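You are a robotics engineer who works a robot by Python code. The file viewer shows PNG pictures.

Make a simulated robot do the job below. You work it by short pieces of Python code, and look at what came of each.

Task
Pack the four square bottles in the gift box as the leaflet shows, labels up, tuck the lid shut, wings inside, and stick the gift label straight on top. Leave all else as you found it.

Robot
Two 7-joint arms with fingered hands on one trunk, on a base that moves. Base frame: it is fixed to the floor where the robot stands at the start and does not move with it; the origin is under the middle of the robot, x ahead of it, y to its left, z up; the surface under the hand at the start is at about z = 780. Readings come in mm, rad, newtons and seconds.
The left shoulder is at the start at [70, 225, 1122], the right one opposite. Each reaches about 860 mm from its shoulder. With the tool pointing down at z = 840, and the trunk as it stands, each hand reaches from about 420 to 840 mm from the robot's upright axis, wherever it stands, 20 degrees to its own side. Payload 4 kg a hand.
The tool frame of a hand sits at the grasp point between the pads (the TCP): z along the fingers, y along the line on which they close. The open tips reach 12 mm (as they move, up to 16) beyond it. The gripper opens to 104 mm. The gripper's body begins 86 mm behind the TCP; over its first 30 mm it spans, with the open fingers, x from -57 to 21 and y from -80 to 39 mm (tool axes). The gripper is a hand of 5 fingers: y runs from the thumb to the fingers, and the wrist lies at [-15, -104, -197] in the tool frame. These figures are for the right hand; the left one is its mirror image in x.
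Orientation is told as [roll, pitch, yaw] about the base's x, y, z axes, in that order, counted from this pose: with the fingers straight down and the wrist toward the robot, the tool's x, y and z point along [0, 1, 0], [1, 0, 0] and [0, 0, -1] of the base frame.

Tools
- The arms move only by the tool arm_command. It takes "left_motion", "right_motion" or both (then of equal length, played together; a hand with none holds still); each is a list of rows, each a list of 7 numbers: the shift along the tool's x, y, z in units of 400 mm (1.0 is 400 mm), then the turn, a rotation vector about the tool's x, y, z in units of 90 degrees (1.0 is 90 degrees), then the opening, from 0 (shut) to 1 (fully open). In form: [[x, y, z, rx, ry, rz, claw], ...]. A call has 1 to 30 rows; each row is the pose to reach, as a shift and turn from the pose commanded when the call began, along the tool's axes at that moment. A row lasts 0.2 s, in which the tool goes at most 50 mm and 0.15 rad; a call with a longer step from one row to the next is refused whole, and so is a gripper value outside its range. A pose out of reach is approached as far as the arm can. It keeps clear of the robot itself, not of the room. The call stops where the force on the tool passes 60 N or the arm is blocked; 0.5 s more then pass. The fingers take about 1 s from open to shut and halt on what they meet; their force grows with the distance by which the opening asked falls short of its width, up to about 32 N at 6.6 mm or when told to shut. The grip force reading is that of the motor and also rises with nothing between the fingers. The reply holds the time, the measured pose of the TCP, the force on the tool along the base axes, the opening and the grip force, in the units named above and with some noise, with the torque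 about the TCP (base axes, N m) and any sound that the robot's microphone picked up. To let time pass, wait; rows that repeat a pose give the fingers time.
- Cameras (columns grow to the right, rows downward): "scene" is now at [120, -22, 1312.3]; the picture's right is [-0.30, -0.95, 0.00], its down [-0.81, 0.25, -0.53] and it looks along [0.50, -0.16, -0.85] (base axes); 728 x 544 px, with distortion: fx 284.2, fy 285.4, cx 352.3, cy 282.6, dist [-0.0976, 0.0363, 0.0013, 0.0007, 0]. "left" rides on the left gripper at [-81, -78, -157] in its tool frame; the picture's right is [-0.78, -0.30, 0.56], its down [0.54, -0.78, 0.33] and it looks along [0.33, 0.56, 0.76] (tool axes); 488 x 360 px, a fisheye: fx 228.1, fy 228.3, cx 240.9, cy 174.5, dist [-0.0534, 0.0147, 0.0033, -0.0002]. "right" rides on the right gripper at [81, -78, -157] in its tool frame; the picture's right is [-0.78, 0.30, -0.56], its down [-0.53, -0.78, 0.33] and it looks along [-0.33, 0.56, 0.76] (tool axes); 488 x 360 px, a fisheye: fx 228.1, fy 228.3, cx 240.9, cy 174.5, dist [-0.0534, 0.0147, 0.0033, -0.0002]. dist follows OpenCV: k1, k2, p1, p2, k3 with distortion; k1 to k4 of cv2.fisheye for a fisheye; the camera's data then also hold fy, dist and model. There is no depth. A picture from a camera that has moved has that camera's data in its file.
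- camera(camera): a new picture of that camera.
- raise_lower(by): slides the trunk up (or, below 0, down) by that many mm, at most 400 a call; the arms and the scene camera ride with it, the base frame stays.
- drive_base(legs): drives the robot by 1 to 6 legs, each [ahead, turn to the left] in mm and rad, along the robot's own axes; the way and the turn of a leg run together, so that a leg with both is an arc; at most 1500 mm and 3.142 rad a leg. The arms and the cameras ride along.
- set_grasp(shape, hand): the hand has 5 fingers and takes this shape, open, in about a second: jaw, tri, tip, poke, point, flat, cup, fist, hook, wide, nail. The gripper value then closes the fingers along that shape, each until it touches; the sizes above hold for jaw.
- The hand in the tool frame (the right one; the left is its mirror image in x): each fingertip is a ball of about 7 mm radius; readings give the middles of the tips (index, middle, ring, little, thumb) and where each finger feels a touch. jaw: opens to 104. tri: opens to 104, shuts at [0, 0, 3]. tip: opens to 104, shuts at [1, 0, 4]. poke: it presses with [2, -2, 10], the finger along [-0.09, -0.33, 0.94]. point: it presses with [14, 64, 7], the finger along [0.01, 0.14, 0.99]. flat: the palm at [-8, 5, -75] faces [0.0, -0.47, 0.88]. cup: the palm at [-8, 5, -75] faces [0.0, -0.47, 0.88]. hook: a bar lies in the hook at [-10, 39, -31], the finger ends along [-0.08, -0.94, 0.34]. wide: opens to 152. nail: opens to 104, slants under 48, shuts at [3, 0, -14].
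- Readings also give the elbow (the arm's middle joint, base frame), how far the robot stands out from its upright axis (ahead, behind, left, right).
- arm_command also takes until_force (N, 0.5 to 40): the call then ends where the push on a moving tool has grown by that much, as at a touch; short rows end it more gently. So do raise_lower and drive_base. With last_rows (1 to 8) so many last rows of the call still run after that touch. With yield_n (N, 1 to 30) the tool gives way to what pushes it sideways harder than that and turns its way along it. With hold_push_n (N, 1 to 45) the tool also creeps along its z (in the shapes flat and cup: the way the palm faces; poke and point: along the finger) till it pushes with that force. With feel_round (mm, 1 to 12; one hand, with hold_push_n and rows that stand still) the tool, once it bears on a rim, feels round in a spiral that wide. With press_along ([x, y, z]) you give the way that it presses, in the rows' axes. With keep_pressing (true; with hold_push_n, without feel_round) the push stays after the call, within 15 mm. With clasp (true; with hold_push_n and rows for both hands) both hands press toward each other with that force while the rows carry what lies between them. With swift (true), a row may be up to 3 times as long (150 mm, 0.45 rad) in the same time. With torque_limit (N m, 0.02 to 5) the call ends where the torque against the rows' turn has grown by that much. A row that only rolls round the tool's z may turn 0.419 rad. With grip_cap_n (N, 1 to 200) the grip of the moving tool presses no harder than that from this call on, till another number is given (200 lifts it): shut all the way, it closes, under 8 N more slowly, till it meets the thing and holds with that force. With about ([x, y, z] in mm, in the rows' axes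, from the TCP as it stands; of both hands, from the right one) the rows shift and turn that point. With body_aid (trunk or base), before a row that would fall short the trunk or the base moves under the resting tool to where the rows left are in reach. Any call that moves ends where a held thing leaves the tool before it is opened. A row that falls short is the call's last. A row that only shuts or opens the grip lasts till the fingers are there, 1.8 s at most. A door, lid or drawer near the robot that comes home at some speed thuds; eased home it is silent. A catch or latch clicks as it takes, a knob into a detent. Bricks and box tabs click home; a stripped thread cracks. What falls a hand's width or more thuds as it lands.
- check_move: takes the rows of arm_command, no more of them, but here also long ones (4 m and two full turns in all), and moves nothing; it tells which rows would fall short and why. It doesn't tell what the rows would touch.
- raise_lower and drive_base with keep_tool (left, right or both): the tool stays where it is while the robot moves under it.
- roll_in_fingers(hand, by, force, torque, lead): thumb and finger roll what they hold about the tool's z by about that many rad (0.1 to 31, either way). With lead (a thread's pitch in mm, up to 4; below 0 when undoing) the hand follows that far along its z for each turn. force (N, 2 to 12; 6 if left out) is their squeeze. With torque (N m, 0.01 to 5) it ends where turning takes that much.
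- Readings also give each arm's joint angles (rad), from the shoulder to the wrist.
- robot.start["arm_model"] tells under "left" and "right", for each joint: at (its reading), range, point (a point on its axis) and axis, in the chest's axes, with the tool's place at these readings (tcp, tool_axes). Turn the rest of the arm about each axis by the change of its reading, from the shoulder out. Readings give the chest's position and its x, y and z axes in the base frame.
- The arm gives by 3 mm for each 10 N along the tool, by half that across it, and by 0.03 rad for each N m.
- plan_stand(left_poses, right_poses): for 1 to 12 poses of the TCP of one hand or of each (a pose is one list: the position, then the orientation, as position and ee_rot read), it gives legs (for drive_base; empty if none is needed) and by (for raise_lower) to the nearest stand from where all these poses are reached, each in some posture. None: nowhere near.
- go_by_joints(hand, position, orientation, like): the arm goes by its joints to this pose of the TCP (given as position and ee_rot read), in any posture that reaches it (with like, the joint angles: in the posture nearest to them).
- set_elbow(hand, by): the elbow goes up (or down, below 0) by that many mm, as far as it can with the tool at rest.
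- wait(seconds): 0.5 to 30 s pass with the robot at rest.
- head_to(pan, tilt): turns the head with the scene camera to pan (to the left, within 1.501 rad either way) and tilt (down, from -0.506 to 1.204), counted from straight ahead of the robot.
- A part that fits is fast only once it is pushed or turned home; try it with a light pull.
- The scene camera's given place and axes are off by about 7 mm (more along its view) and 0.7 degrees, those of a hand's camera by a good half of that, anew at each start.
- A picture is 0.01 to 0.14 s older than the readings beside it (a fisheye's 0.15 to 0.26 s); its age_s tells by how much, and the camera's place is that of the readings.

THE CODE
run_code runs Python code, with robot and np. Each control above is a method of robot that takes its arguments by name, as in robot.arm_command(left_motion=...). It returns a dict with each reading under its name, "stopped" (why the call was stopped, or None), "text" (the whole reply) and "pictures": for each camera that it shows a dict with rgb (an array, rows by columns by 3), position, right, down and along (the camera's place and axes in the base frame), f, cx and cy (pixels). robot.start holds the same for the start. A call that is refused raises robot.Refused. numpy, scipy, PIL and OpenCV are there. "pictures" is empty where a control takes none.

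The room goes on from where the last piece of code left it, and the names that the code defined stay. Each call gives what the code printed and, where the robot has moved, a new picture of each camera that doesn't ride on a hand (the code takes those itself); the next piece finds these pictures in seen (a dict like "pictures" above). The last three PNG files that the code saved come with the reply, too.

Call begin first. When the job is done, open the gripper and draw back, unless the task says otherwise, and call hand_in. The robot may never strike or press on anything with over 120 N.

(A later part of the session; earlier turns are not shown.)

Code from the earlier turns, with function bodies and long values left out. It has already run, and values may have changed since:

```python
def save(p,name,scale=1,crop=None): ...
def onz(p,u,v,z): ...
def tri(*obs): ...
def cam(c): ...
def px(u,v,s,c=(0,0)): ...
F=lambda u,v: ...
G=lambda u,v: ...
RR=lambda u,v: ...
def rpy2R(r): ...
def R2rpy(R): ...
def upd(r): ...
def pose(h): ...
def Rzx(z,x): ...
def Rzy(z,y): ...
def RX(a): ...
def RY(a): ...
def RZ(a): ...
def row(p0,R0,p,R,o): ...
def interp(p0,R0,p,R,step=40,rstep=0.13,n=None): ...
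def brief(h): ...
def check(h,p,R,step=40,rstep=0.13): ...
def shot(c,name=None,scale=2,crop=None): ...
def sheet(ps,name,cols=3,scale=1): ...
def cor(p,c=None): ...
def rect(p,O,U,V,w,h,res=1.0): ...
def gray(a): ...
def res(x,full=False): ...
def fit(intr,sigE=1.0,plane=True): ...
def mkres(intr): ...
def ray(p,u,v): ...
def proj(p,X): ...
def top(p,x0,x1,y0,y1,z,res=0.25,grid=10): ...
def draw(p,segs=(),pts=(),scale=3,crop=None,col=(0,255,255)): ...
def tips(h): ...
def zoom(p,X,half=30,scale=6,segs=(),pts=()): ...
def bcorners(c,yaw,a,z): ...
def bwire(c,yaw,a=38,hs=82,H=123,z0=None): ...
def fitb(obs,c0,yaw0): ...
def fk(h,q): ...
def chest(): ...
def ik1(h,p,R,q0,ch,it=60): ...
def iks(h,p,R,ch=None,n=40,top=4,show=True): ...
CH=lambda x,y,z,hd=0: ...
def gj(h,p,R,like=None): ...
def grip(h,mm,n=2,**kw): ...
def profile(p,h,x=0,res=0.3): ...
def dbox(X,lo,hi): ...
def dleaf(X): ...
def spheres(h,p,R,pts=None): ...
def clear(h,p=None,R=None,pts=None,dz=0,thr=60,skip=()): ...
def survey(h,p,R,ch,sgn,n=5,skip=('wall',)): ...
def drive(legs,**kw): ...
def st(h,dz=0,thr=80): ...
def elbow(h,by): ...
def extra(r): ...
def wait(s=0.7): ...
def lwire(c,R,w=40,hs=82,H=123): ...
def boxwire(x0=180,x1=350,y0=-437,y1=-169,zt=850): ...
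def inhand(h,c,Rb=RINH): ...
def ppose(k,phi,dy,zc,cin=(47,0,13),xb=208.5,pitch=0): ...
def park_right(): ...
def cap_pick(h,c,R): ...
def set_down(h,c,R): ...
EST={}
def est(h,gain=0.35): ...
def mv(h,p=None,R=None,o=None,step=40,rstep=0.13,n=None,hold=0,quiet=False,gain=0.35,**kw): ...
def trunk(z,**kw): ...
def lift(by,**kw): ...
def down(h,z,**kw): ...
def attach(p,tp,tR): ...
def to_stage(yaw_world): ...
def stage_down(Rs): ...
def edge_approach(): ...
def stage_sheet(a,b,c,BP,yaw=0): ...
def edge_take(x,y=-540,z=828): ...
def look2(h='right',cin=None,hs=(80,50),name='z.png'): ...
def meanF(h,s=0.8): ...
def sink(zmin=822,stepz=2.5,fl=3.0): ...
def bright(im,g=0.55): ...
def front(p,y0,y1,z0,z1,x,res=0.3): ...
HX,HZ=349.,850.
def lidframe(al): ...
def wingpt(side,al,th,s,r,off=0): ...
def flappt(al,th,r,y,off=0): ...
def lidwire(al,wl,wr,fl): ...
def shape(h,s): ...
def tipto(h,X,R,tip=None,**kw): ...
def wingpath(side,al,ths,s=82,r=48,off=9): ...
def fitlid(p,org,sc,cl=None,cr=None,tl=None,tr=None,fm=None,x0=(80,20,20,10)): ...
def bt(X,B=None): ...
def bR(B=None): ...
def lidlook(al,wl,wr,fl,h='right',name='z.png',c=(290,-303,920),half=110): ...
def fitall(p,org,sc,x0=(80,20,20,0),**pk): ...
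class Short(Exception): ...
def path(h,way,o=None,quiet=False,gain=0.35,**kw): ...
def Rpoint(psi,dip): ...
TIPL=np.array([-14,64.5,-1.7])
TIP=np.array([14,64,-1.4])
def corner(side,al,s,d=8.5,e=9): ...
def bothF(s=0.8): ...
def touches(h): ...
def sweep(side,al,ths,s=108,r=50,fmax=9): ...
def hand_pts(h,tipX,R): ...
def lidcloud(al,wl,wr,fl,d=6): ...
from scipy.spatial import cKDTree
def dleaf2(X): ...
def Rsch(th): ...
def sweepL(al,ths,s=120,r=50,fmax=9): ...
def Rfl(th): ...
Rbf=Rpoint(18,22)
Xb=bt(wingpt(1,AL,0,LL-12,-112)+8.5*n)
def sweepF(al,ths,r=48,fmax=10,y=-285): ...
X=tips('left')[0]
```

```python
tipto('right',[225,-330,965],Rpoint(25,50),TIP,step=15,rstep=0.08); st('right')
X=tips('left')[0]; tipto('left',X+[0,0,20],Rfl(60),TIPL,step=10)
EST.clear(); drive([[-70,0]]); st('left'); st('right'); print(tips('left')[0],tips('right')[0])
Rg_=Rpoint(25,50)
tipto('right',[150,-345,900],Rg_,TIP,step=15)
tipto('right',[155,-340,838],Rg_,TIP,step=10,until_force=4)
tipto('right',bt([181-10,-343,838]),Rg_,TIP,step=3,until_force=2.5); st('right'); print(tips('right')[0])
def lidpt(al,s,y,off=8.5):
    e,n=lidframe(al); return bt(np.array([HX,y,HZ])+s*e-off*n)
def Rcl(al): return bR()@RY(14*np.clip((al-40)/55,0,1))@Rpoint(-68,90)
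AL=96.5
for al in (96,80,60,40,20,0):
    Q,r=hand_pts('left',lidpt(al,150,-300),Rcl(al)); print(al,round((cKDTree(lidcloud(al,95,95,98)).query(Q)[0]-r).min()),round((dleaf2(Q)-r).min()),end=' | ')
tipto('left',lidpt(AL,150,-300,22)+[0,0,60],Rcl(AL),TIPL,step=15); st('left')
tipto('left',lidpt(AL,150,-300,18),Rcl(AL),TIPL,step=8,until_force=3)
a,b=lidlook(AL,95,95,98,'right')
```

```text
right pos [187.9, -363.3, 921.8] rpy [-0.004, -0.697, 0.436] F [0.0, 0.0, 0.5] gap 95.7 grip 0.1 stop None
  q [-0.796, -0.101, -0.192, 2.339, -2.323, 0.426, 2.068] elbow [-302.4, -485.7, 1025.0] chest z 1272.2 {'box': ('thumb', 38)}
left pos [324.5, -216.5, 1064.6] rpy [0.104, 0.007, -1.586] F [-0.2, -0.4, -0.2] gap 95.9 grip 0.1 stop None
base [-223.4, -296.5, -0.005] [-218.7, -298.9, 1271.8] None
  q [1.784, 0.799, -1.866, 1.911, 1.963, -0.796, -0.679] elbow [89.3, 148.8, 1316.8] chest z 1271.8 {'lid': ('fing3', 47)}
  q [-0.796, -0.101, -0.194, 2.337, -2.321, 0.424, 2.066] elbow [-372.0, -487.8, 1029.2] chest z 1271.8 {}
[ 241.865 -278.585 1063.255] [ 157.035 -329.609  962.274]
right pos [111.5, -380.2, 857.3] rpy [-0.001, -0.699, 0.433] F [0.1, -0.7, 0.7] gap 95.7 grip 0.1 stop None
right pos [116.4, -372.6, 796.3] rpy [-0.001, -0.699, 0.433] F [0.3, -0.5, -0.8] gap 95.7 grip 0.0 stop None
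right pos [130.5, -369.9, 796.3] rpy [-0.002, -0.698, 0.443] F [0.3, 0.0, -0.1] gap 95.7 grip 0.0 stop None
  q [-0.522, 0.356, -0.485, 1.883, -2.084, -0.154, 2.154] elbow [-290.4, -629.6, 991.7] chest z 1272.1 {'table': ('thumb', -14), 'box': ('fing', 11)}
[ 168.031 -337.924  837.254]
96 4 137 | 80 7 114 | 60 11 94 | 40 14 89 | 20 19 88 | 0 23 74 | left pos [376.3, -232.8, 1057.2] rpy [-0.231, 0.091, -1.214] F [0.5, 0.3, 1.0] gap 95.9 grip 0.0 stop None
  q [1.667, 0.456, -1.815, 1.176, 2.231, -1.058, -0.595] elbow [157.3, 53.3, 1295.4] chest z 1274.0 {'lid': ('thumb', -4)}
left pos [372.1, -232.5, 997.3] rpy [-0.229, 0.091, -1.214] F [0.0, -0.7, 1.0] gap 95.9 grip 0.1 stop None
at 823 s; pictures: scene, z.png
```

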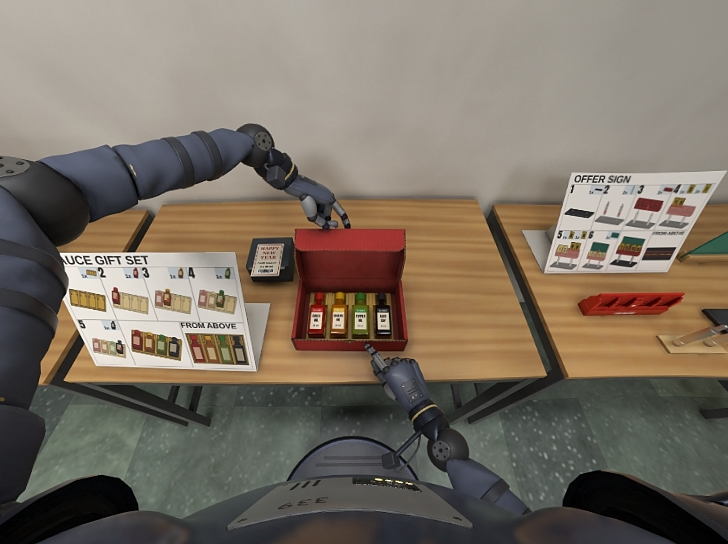

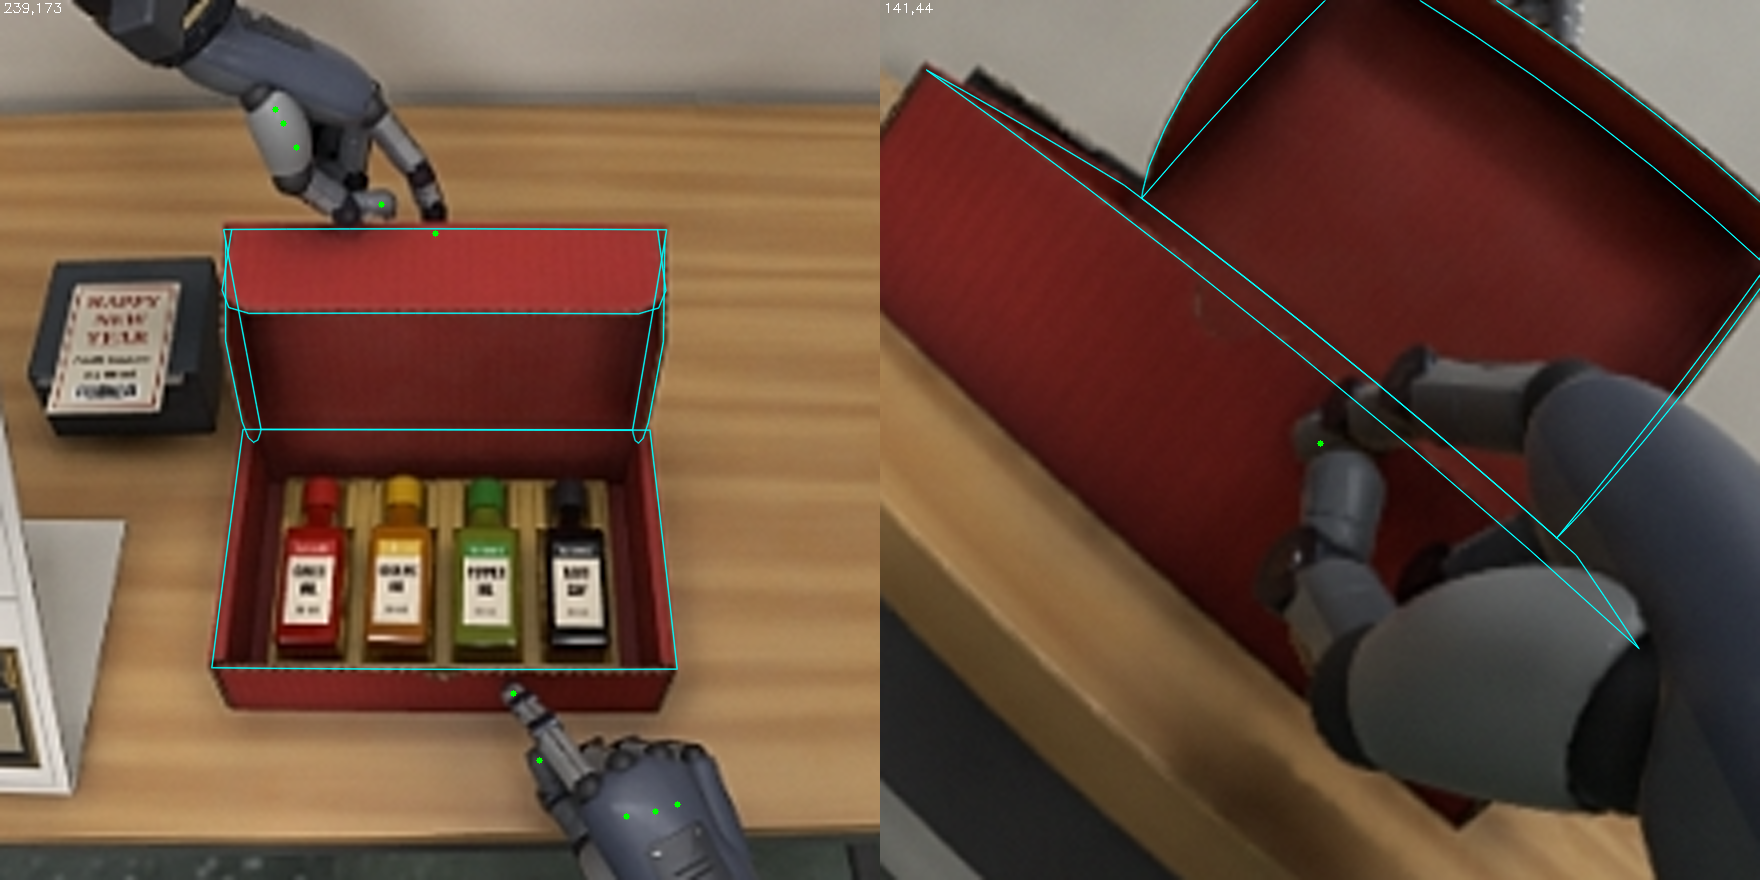

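```python
import inspect
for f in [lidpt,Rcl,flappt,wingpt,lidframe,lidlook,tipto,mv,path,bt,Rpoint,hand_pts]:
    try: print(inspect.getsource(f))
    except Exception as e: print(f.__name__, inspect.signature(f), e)
r=robot.wait(seconds=0.5); upd(r)
print(r['text'][:2000])
a,b=lidlook(96.5,95,95,98,'left','l0')
```

```text
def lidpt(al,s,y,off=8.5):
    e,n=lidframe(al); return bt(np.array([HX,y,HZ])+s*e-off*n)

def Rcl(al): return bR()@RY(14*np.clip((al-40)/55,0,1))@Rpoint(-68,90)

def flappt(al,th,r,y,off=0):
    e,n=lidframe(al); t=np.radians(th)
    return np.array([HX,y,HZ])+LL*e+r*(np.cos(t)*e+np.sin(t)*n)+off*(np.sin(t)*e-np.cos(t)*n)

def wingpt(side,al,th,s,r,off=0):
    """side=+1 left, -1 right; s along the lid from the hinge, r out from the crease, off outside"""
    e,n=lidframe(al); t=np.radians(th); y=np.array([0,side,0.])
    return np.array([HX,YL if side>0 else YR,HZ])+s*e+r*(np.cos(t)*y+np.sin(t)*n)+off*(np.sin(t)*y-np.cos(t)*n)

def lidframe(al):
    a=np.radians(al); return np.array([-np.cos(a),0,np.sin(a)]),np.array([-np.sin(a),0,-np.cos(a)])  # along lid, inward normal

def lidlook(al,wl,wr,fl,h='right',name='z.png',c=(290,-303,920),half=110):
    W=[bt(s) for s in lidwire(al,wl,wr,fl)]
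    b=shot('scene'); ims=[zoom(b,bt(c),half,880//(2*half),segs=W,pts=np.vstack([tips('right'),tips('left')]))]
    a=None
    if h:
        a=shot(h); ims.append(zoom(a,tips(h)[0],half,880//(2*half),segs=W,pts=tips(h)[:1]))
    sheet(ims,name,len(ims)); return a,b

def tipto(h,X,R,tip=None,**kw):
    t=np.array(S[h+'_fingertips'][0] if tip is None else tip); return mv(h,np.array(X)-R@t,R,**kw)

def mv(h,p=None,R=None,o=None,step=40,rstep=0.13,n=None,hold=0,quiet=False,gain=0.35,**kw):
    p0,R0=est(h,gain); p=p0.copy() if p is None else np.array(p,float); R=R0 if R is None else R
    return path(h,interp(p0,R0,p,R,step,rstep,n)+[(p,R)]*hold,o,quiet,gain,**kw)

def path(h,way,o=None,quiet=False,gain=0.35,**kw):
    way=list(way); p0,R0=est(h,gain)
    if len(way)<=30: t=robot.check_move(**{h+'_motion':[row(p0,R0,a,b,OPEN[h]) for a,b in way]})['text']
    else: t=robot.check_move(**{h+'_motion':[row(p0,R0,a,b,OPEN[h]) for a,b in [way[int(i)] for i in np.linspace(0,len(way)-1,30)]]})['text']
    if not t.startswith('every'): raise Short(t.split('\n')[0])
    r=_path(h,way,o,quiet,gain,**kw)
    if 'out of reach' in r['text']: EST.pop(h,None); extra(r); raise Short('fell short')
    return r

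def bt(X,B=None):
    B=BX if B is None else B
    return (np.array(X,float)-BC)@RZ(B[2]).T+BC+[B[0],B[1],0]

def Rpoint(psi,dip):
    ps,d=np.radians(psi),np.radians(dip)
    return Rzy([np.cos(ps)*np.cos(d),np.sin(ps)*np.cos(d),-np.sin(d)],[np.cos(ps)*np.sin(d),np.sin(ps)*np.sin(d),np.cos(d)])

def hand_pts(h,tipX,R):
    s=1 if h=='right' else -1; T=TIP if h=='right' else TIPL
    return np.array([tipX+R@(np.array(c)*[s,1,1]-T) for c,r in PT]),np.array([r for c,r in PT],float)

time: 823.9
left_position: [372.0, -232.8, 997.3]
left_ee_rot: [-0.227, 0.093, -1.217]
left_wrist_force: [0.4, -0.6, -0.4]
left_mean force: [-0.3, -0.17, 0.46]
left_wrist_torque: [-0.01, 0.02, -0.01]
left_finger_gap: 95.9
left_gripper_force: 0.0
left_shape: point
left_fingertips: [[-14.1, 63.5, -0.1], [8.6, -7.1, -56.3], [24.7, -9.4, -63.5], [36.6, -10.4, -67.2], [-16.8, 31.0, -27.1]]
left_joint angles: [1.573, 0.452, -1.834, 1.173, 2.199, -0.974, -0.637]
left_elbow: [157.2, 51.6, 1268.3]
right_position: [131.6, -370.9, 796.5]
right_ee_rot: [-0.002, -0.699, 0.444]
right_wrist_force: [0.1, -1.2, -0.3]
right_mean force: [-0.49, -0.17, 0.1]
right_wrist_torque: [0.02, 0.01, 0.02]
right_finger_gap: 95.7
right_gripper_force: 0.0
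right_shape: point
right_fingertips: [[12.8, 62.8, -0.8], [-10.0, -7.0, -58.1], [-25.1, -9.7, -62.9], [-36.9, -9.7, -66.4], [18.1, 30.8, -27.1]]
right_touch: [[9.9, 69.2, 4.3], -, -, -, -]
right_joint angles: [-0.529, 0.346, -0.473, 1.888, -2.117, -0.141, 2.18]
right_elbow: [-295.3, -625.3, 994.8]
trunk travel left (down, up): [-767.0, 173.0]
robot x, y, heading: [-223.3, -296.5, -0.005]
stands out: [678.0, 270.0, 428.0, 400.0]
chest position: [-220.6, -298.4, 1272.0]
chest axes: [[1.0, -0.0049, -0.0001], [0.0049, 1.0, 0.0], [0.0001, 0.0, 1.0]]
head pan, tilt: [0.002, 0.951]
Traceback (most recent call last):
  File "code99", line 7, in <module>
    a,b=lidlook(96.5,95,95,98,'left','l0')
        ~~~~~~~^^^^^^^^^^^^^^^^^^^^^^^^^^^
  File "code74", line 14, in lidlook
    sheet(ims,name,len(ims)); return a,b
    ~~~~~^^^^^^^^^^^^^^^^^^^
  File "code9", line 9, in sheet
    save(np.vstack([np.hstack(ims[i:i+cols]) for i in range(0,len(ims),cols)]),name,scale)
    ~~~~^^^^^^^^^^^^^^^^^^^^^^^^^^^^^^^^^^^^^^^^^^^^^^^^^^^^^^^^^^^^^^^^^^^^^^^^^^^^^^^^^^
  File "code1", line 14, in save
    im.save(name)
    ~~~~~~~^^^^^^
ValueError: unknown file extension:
at 824 s; pictures: scene
```

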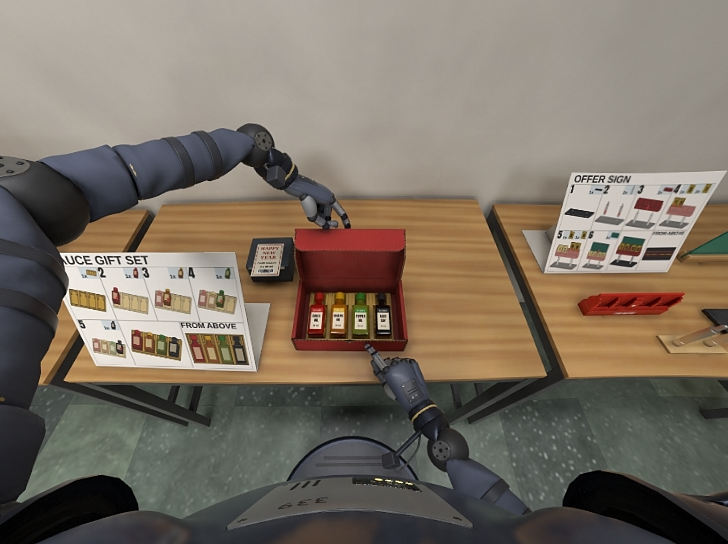

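```python
a,b=lidlook(96.5,95,95,98,'right','l0.png')
print(tips('right')[0],tips('left')[0], lidpt(96.5,150,-300,18))
c=shot('left','l1.png')
```

```text
[ 169.062 -338.904  837.502] [ 381.144 -297.147  994.66 ] [ 382.312 -298.732  996.998]
at 824 s; pictures: l0.png, l1.png
```

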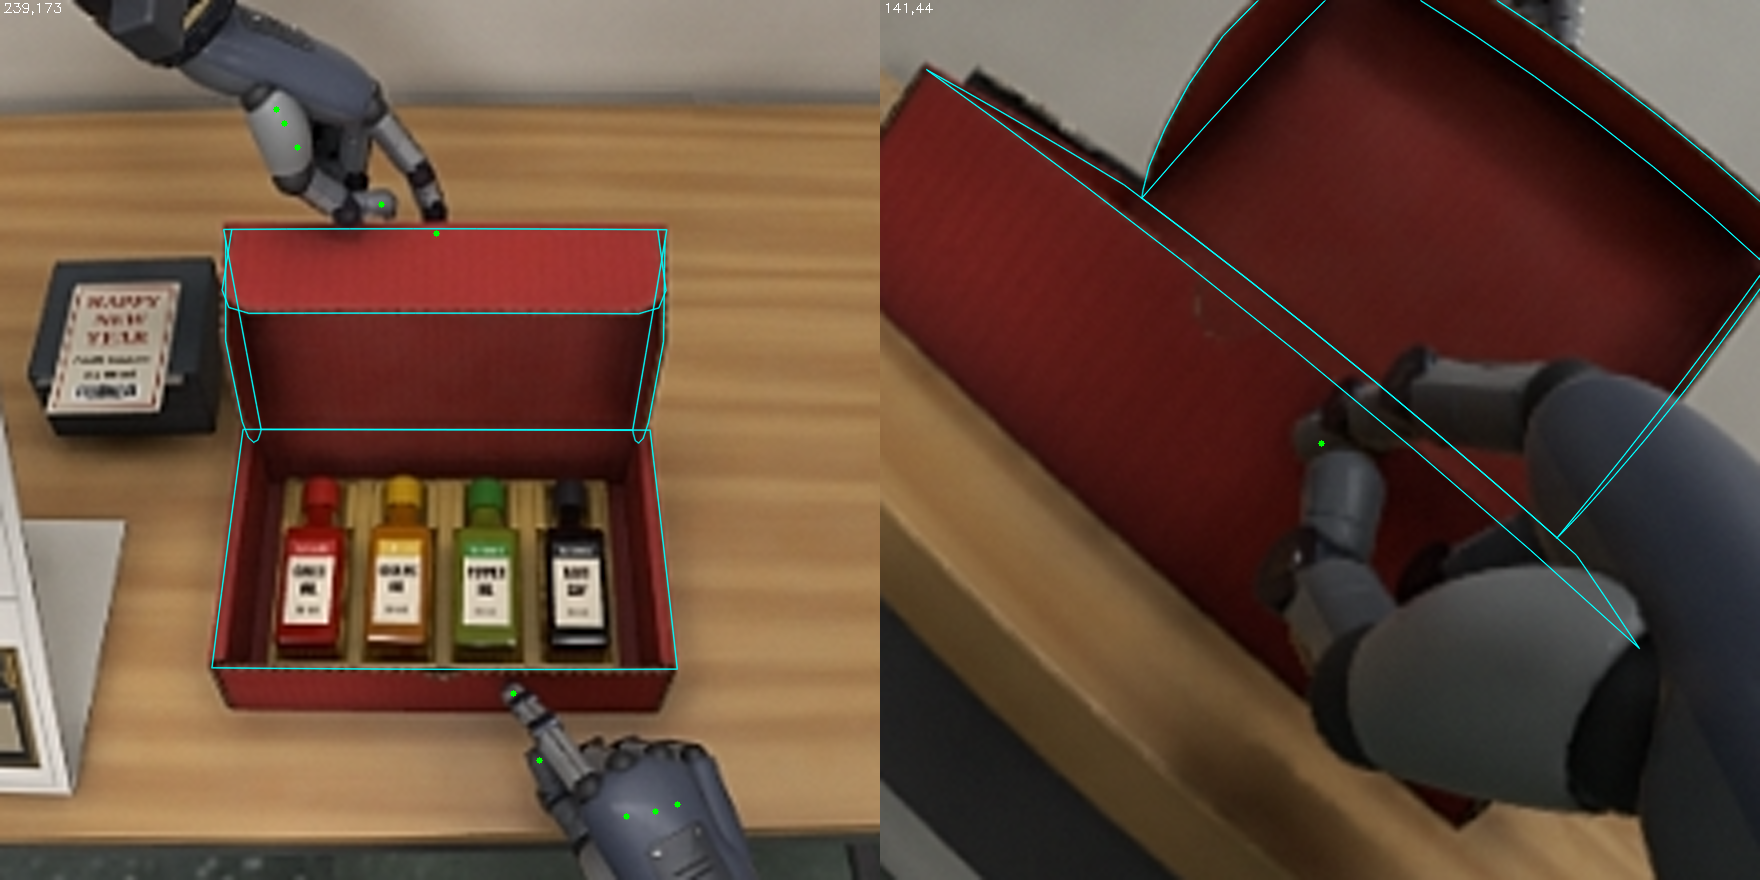

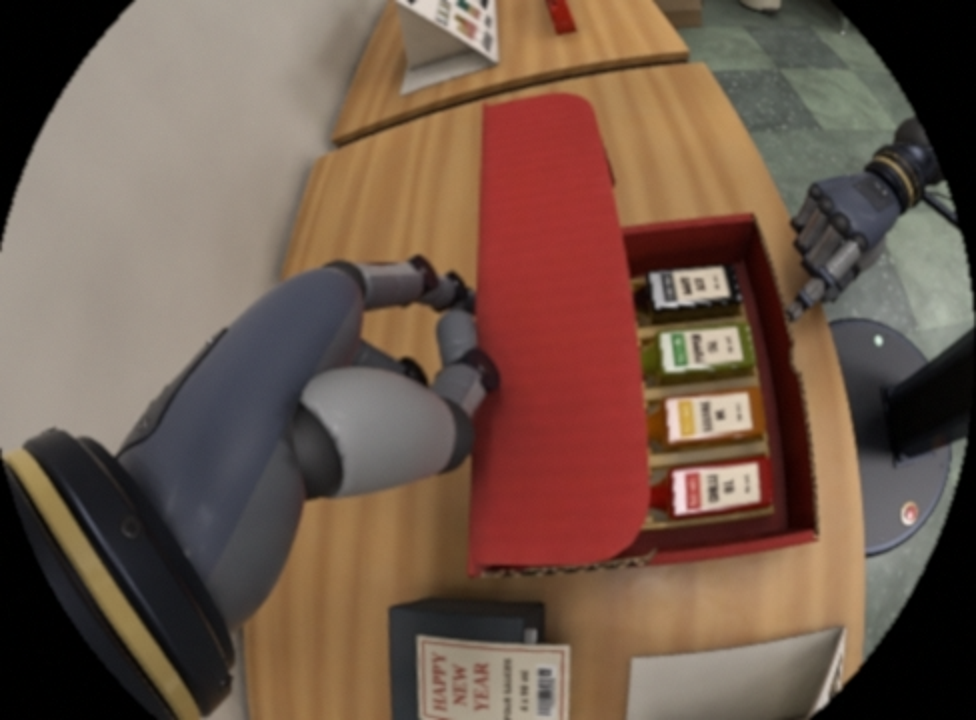

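```python
def sal(al): return 138+12*np.clip((al-24)/72,0,1)
def lidmove(a0,a1,y=-300,off=8.5,da=2.0,uf=9,**kw):
    n=max(1,int(np.ceil(abs(a1-a0)/da)))
    way=[]
    for al in np.linspace(a0,a1,n+1)[1:]:
        R=Rcl(al); way.append((lidpt(al,sal(al),y,off)-R@TIPL,R))
    r=path('left',way,until_force=uf,**kw)
    return r
r=lidmove(99,72)
print(r['stopped']); bothF(); print(touches('left'),touches('right'))
a,b=lidlook(72,95,95,98,'right','l0.png')
c=shot('left','l1.png')
```

```text
>> left_touch: [[-18.5, 60.8, 2.9], -, -, -, -]
left pos [300.4, -231.4, 993.5] rpy [-0.132, 0.05, -1.197] F [0.5, 1.3, 0.9] gap 0.0 grip 0.0 stop None
None
[[-19.0, 62.1, 1.0], None, None, None, None] [[10.4, 69.8, 4.7], None, None, None, None]
at 828 s; pictures: scene, l0.png, l1.png
```

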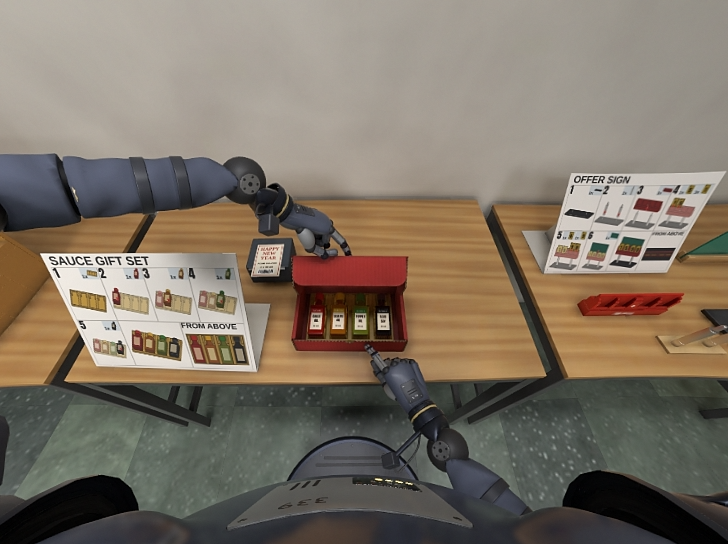

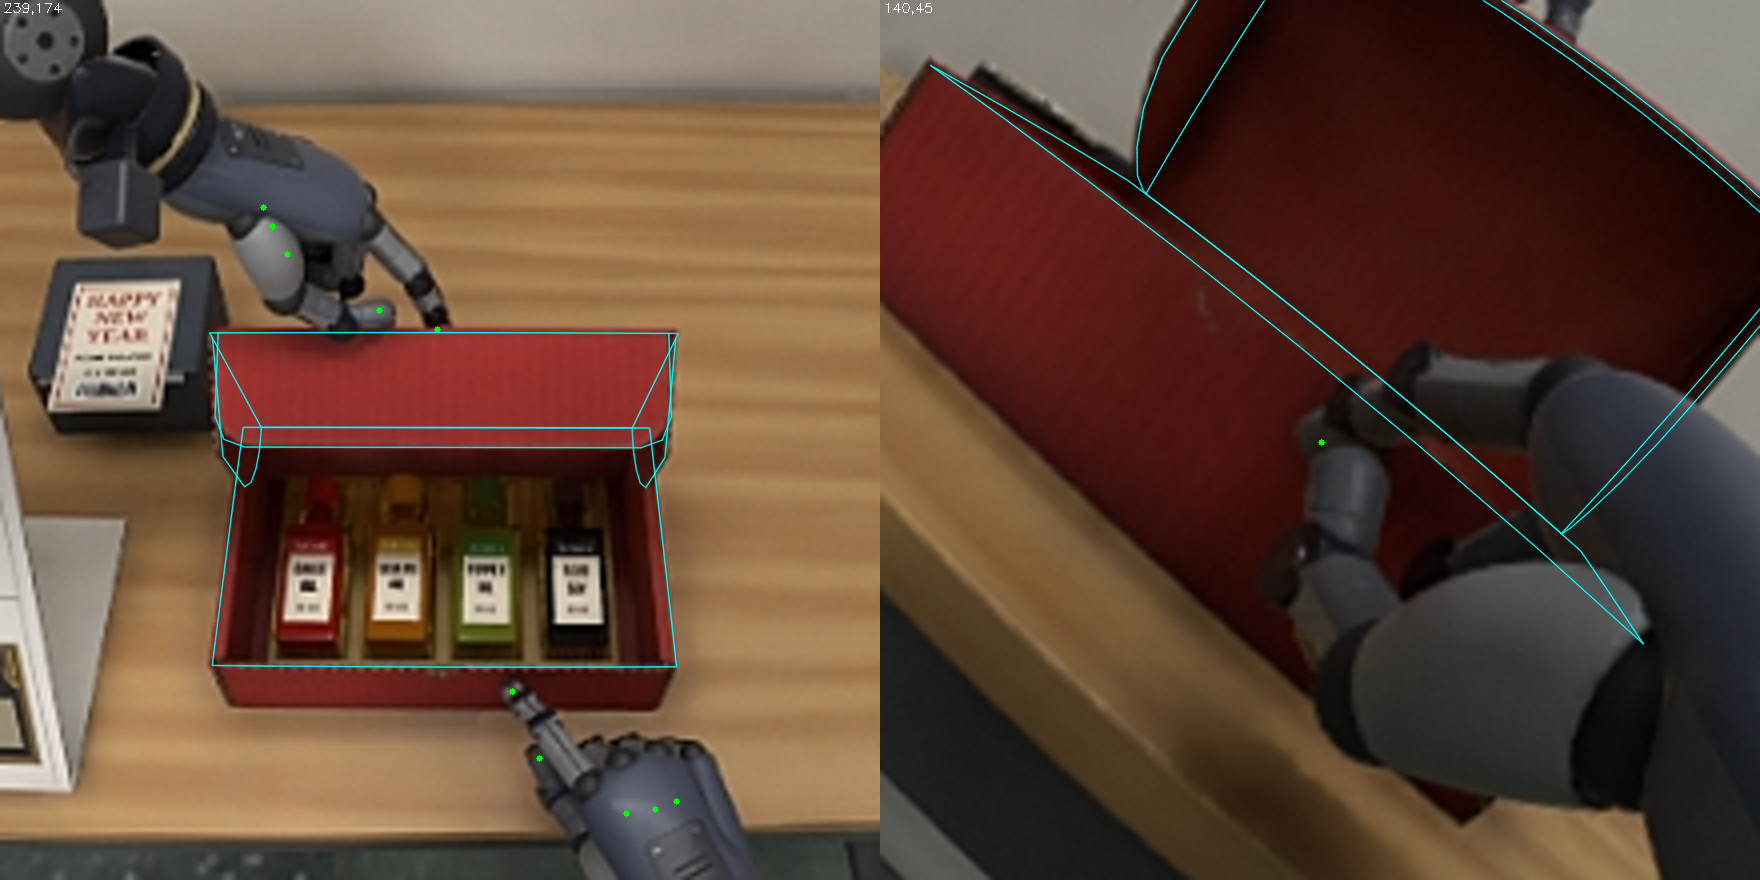

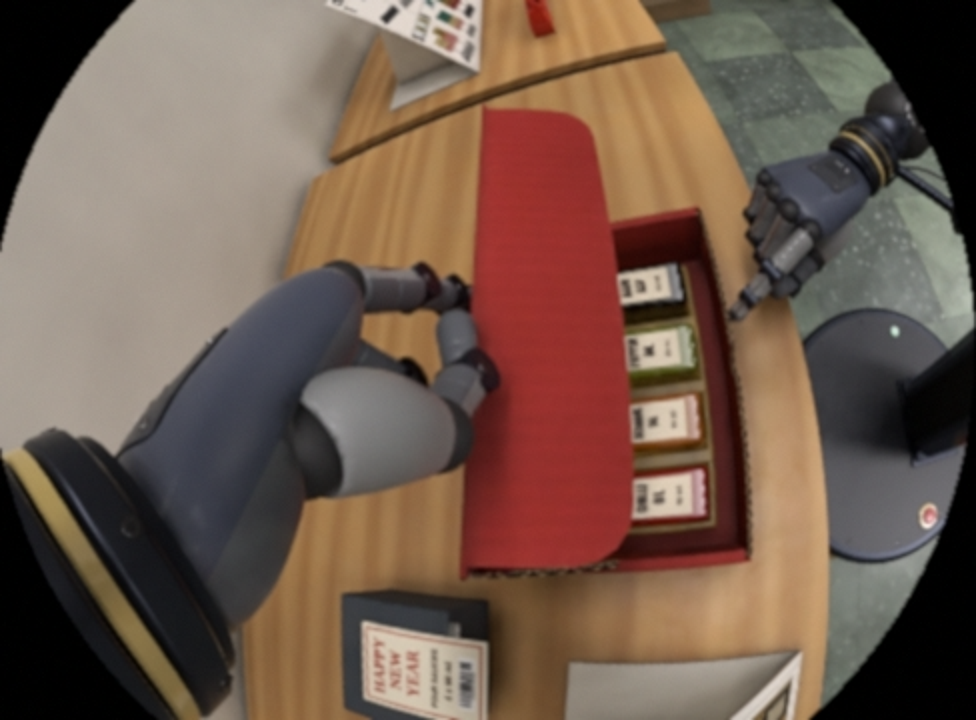

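```python
for a0,a1 in [(72,66),(66,60),(60,54)]:
    r=lidmove(a0,a1,quiet=True,uf=6)
    print(a1,r['stopped'],bothF())
    if r['stopped']: break
a,b=lidlook(a1,95,95,98,'right','l0.png')
c=shot('left','l1.png')
```

```text
66 None (array([ 1.63, -0.11,  0.79]), array([-0.25,  0.1 , -0.14]))
60 None (array([ 1.4 , -0.64,  1.91]), array([-0.03, -0.2 , -0.04]))
54 None (array([ 1.4 , -0.77,  1.4 ]), array([ 0.02, -0.02,  0.2 ]))
at 834 s; pictures: scene, l0.png, l1.png
```

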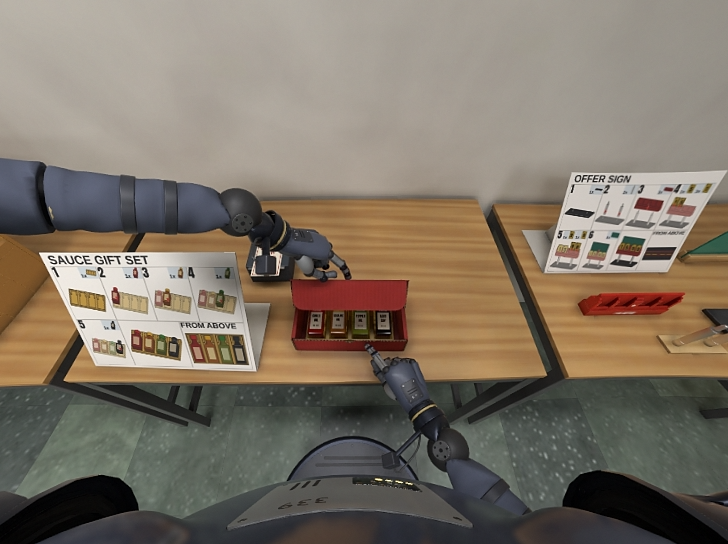

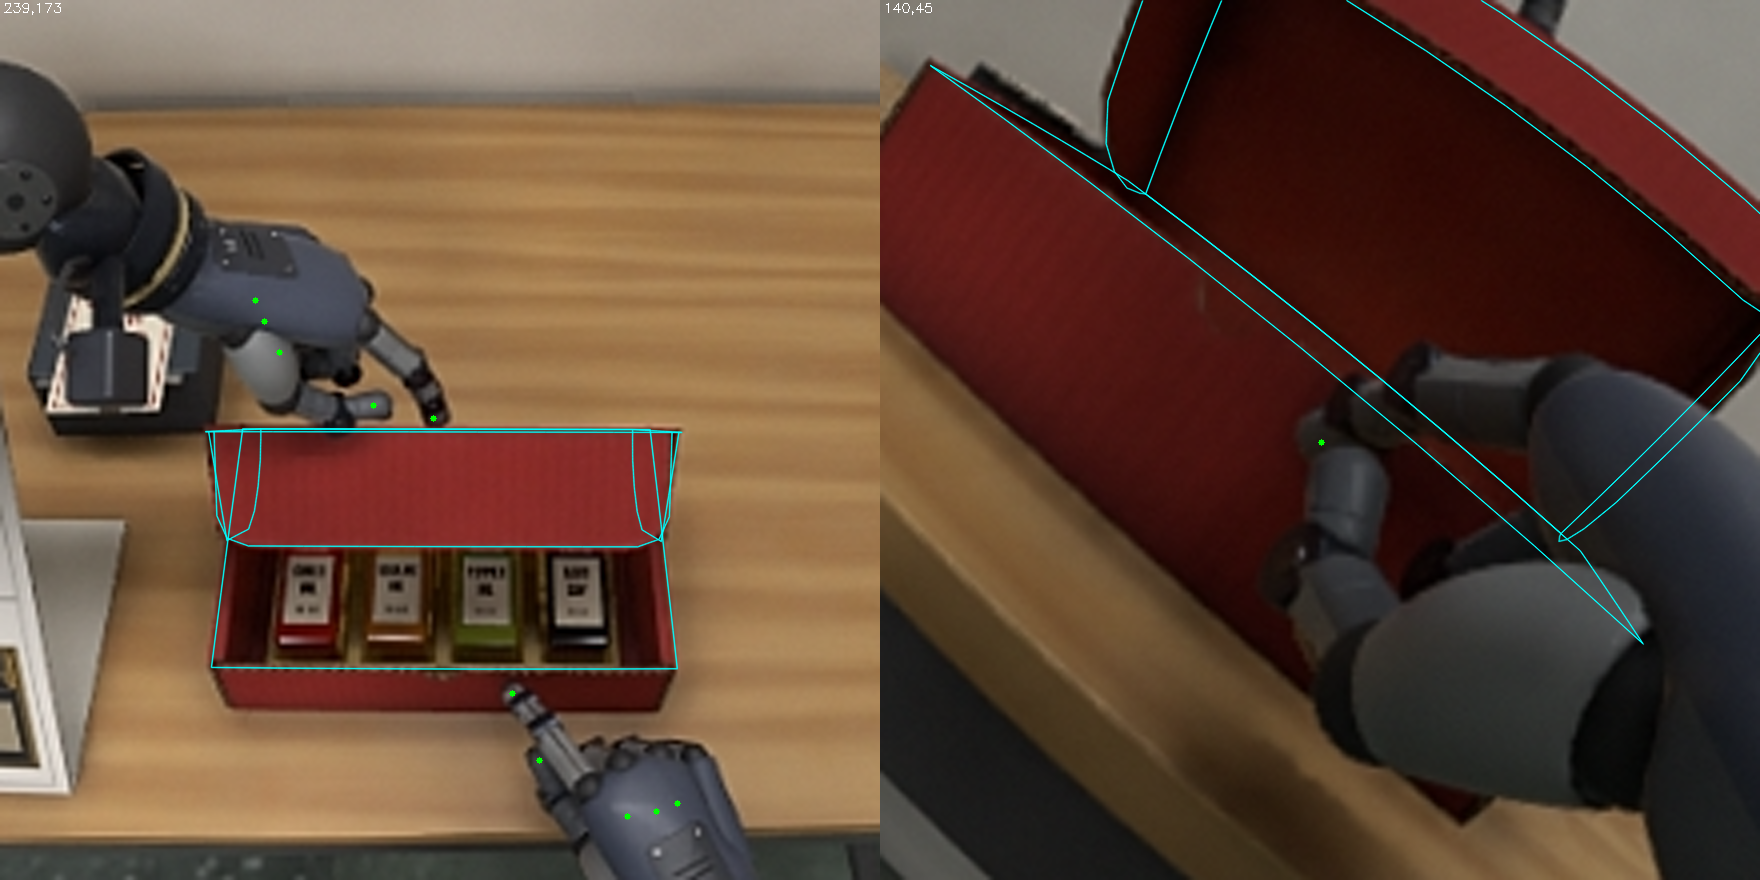

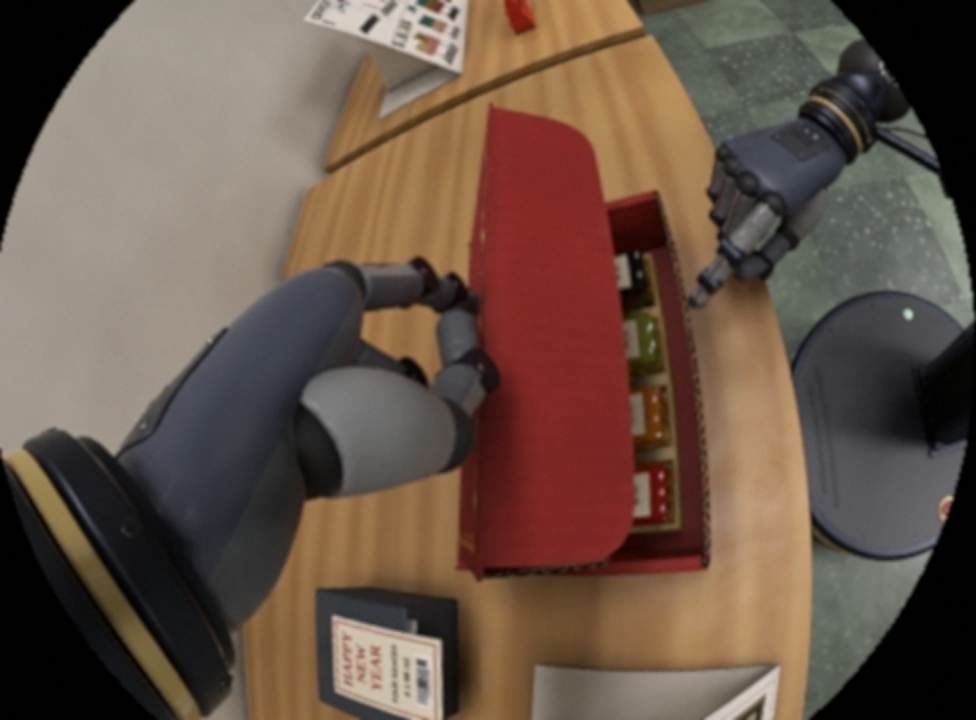

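```python
for a0,a1 in [(54,48),(48,42),(42,36)]:
    r=lidmove(a0,a1,quiet=True,uf=5)
    print(a1,r['stopped'],bothF())
    if r['stopped']: break
a,b=lidlook(a1,95,95,98,'right','l0.png')
c=shot('left','l1.png')
save(bright(a['rgb']) if False else a['rgb'],'l2.png',2)
```

```text
48 None (array([ 0.87, -0.61,  1.79]), array([-0.06, -0.14,  0.19]))
42 None (array([0.9 , 0.77, 1.44]), array([ 0.12,  0.16, -0.23]))
36 None (array([1.22, 0.12, 1.34]), array([ 0.09, -0.13,  0.07]))
at 839 s; pictures: scene, l0.png, l1.png, l2.png
```

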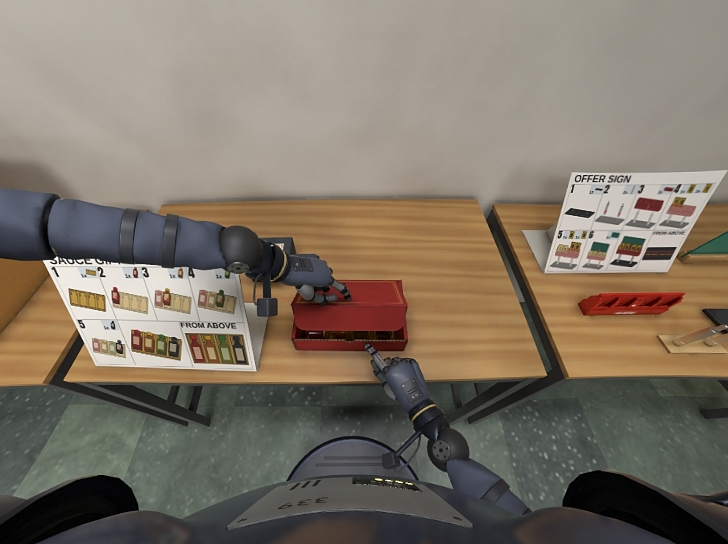

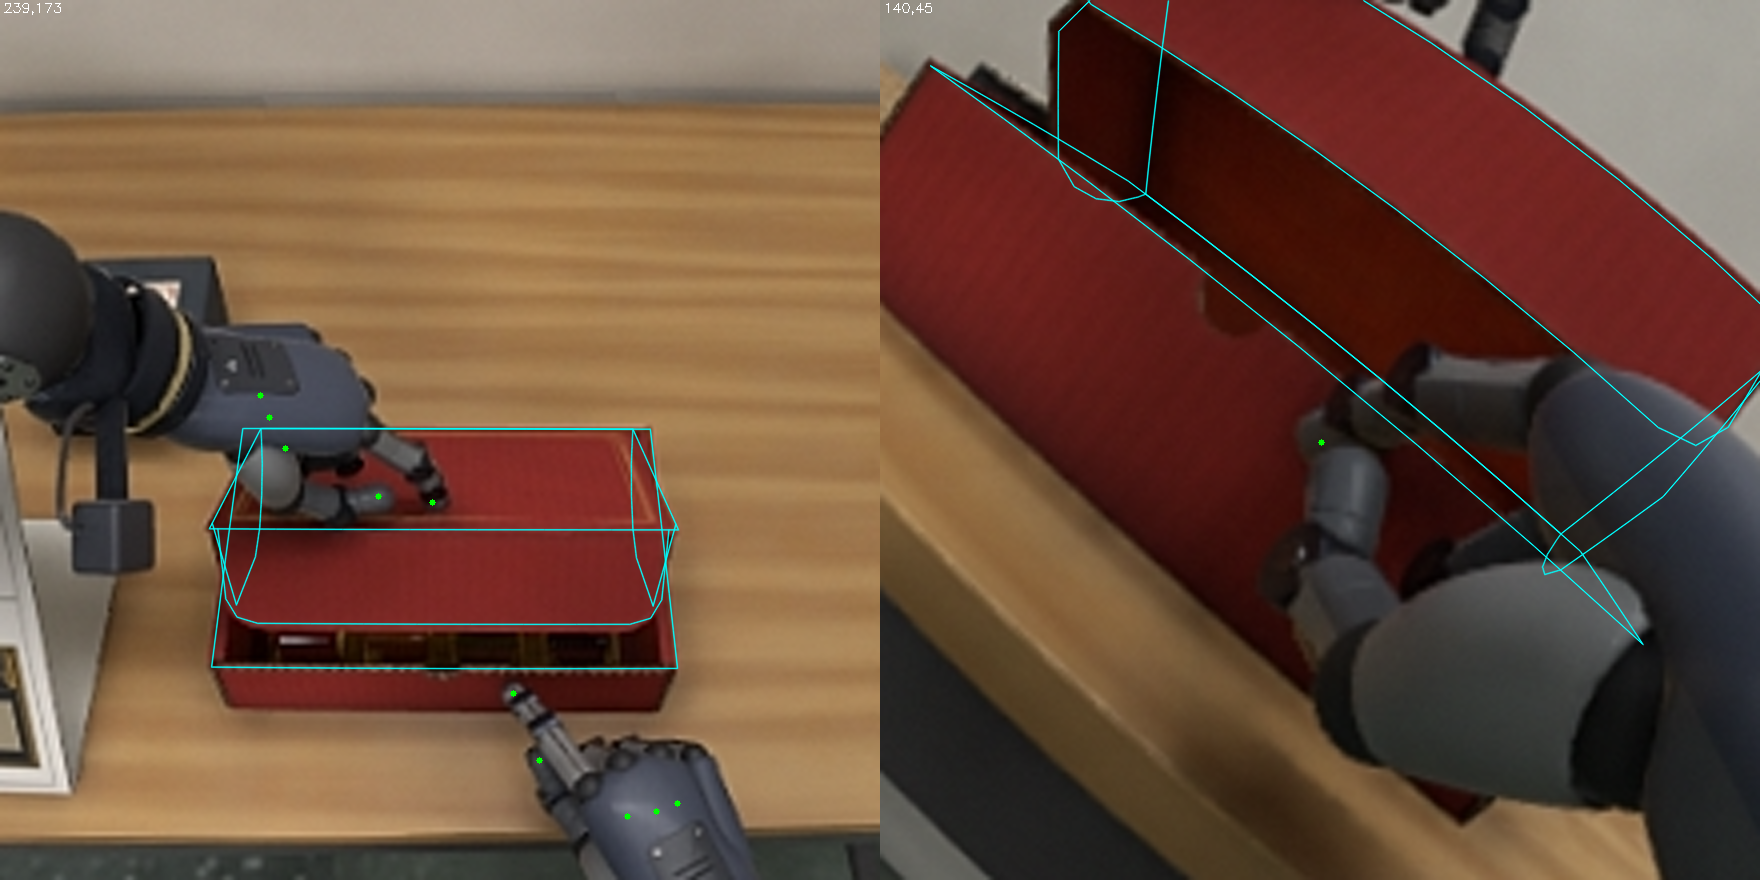

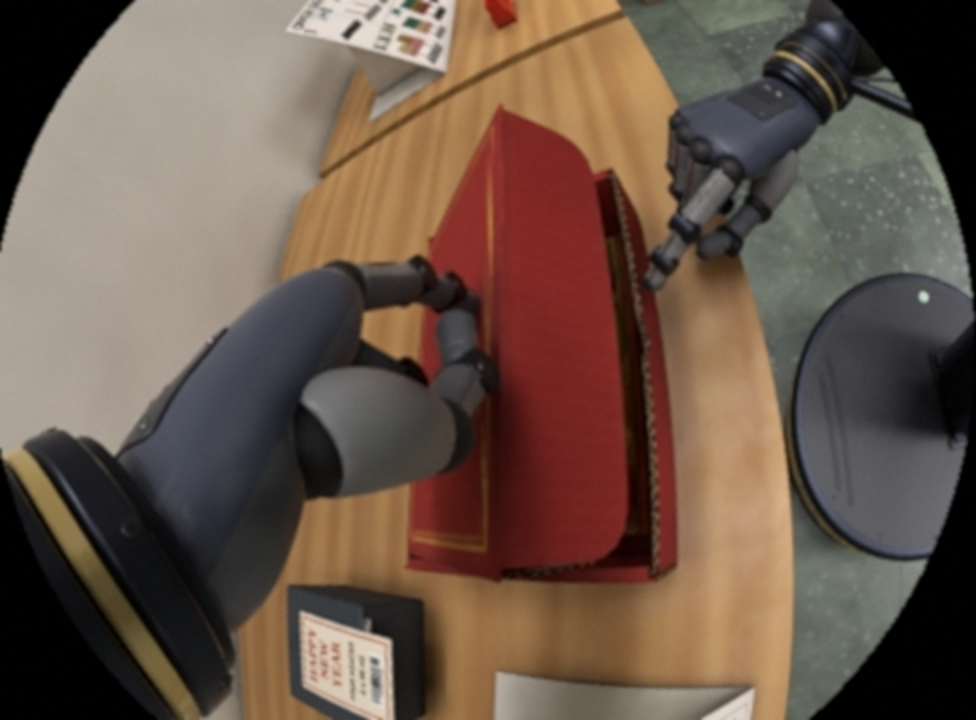

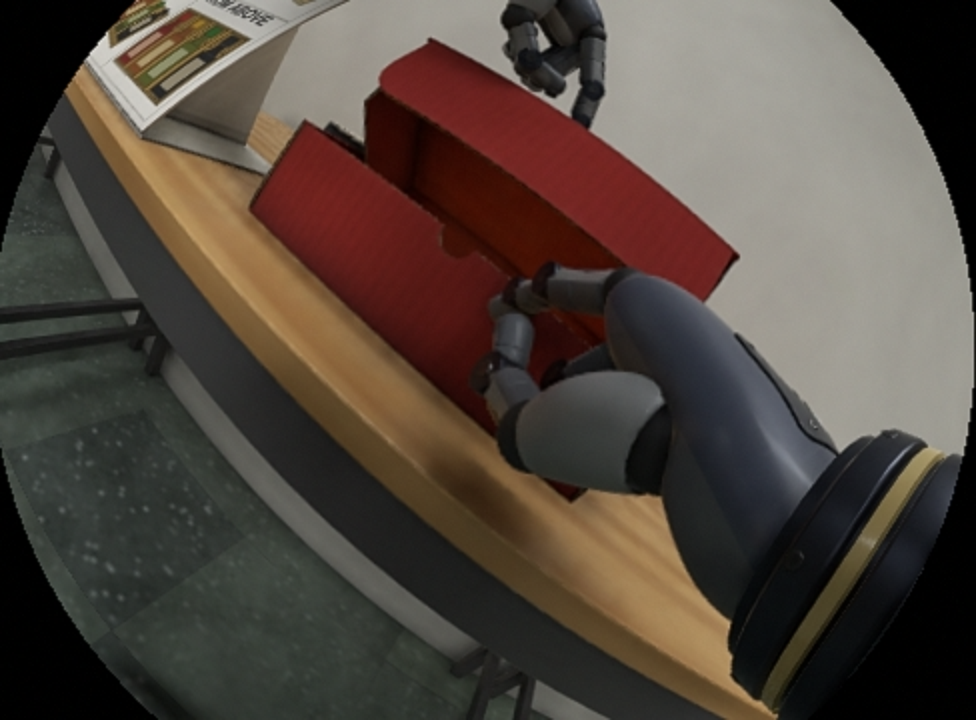

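```python
for a0,a1 in [(36,30),(30,25)]:
    r=lidmove(a0,a1,quiet=True,uf=5,da=1.5)
    print(a1,r['stopped'],bothF())
    if r['stopped']: break
a,b=lidlook(a1,95,95,98,'right','l0.png')
c=shot('left')
W=[bt(s) for s in lidwire(a1,95,95,98)]
sheet([zoom(c,bt([185,-290,860]),110,4,segs=W,pts=tips('right')[:1]),zoom(c,bt([185,-290,860]),110,4)],'l1.png',2)
save(a['rgb'],'l2.png',2)
```

```text
30 None (array([ 0.03, -0.07,  1.24]), array([-0.29, -0.03,  0.09]))
25 None (array([0.12, 0.53, 1.73]), array([-0.32,  0.17,  0.02]))
at 843 s; pictures: scene, l0.png, l1.png, l2.png
```

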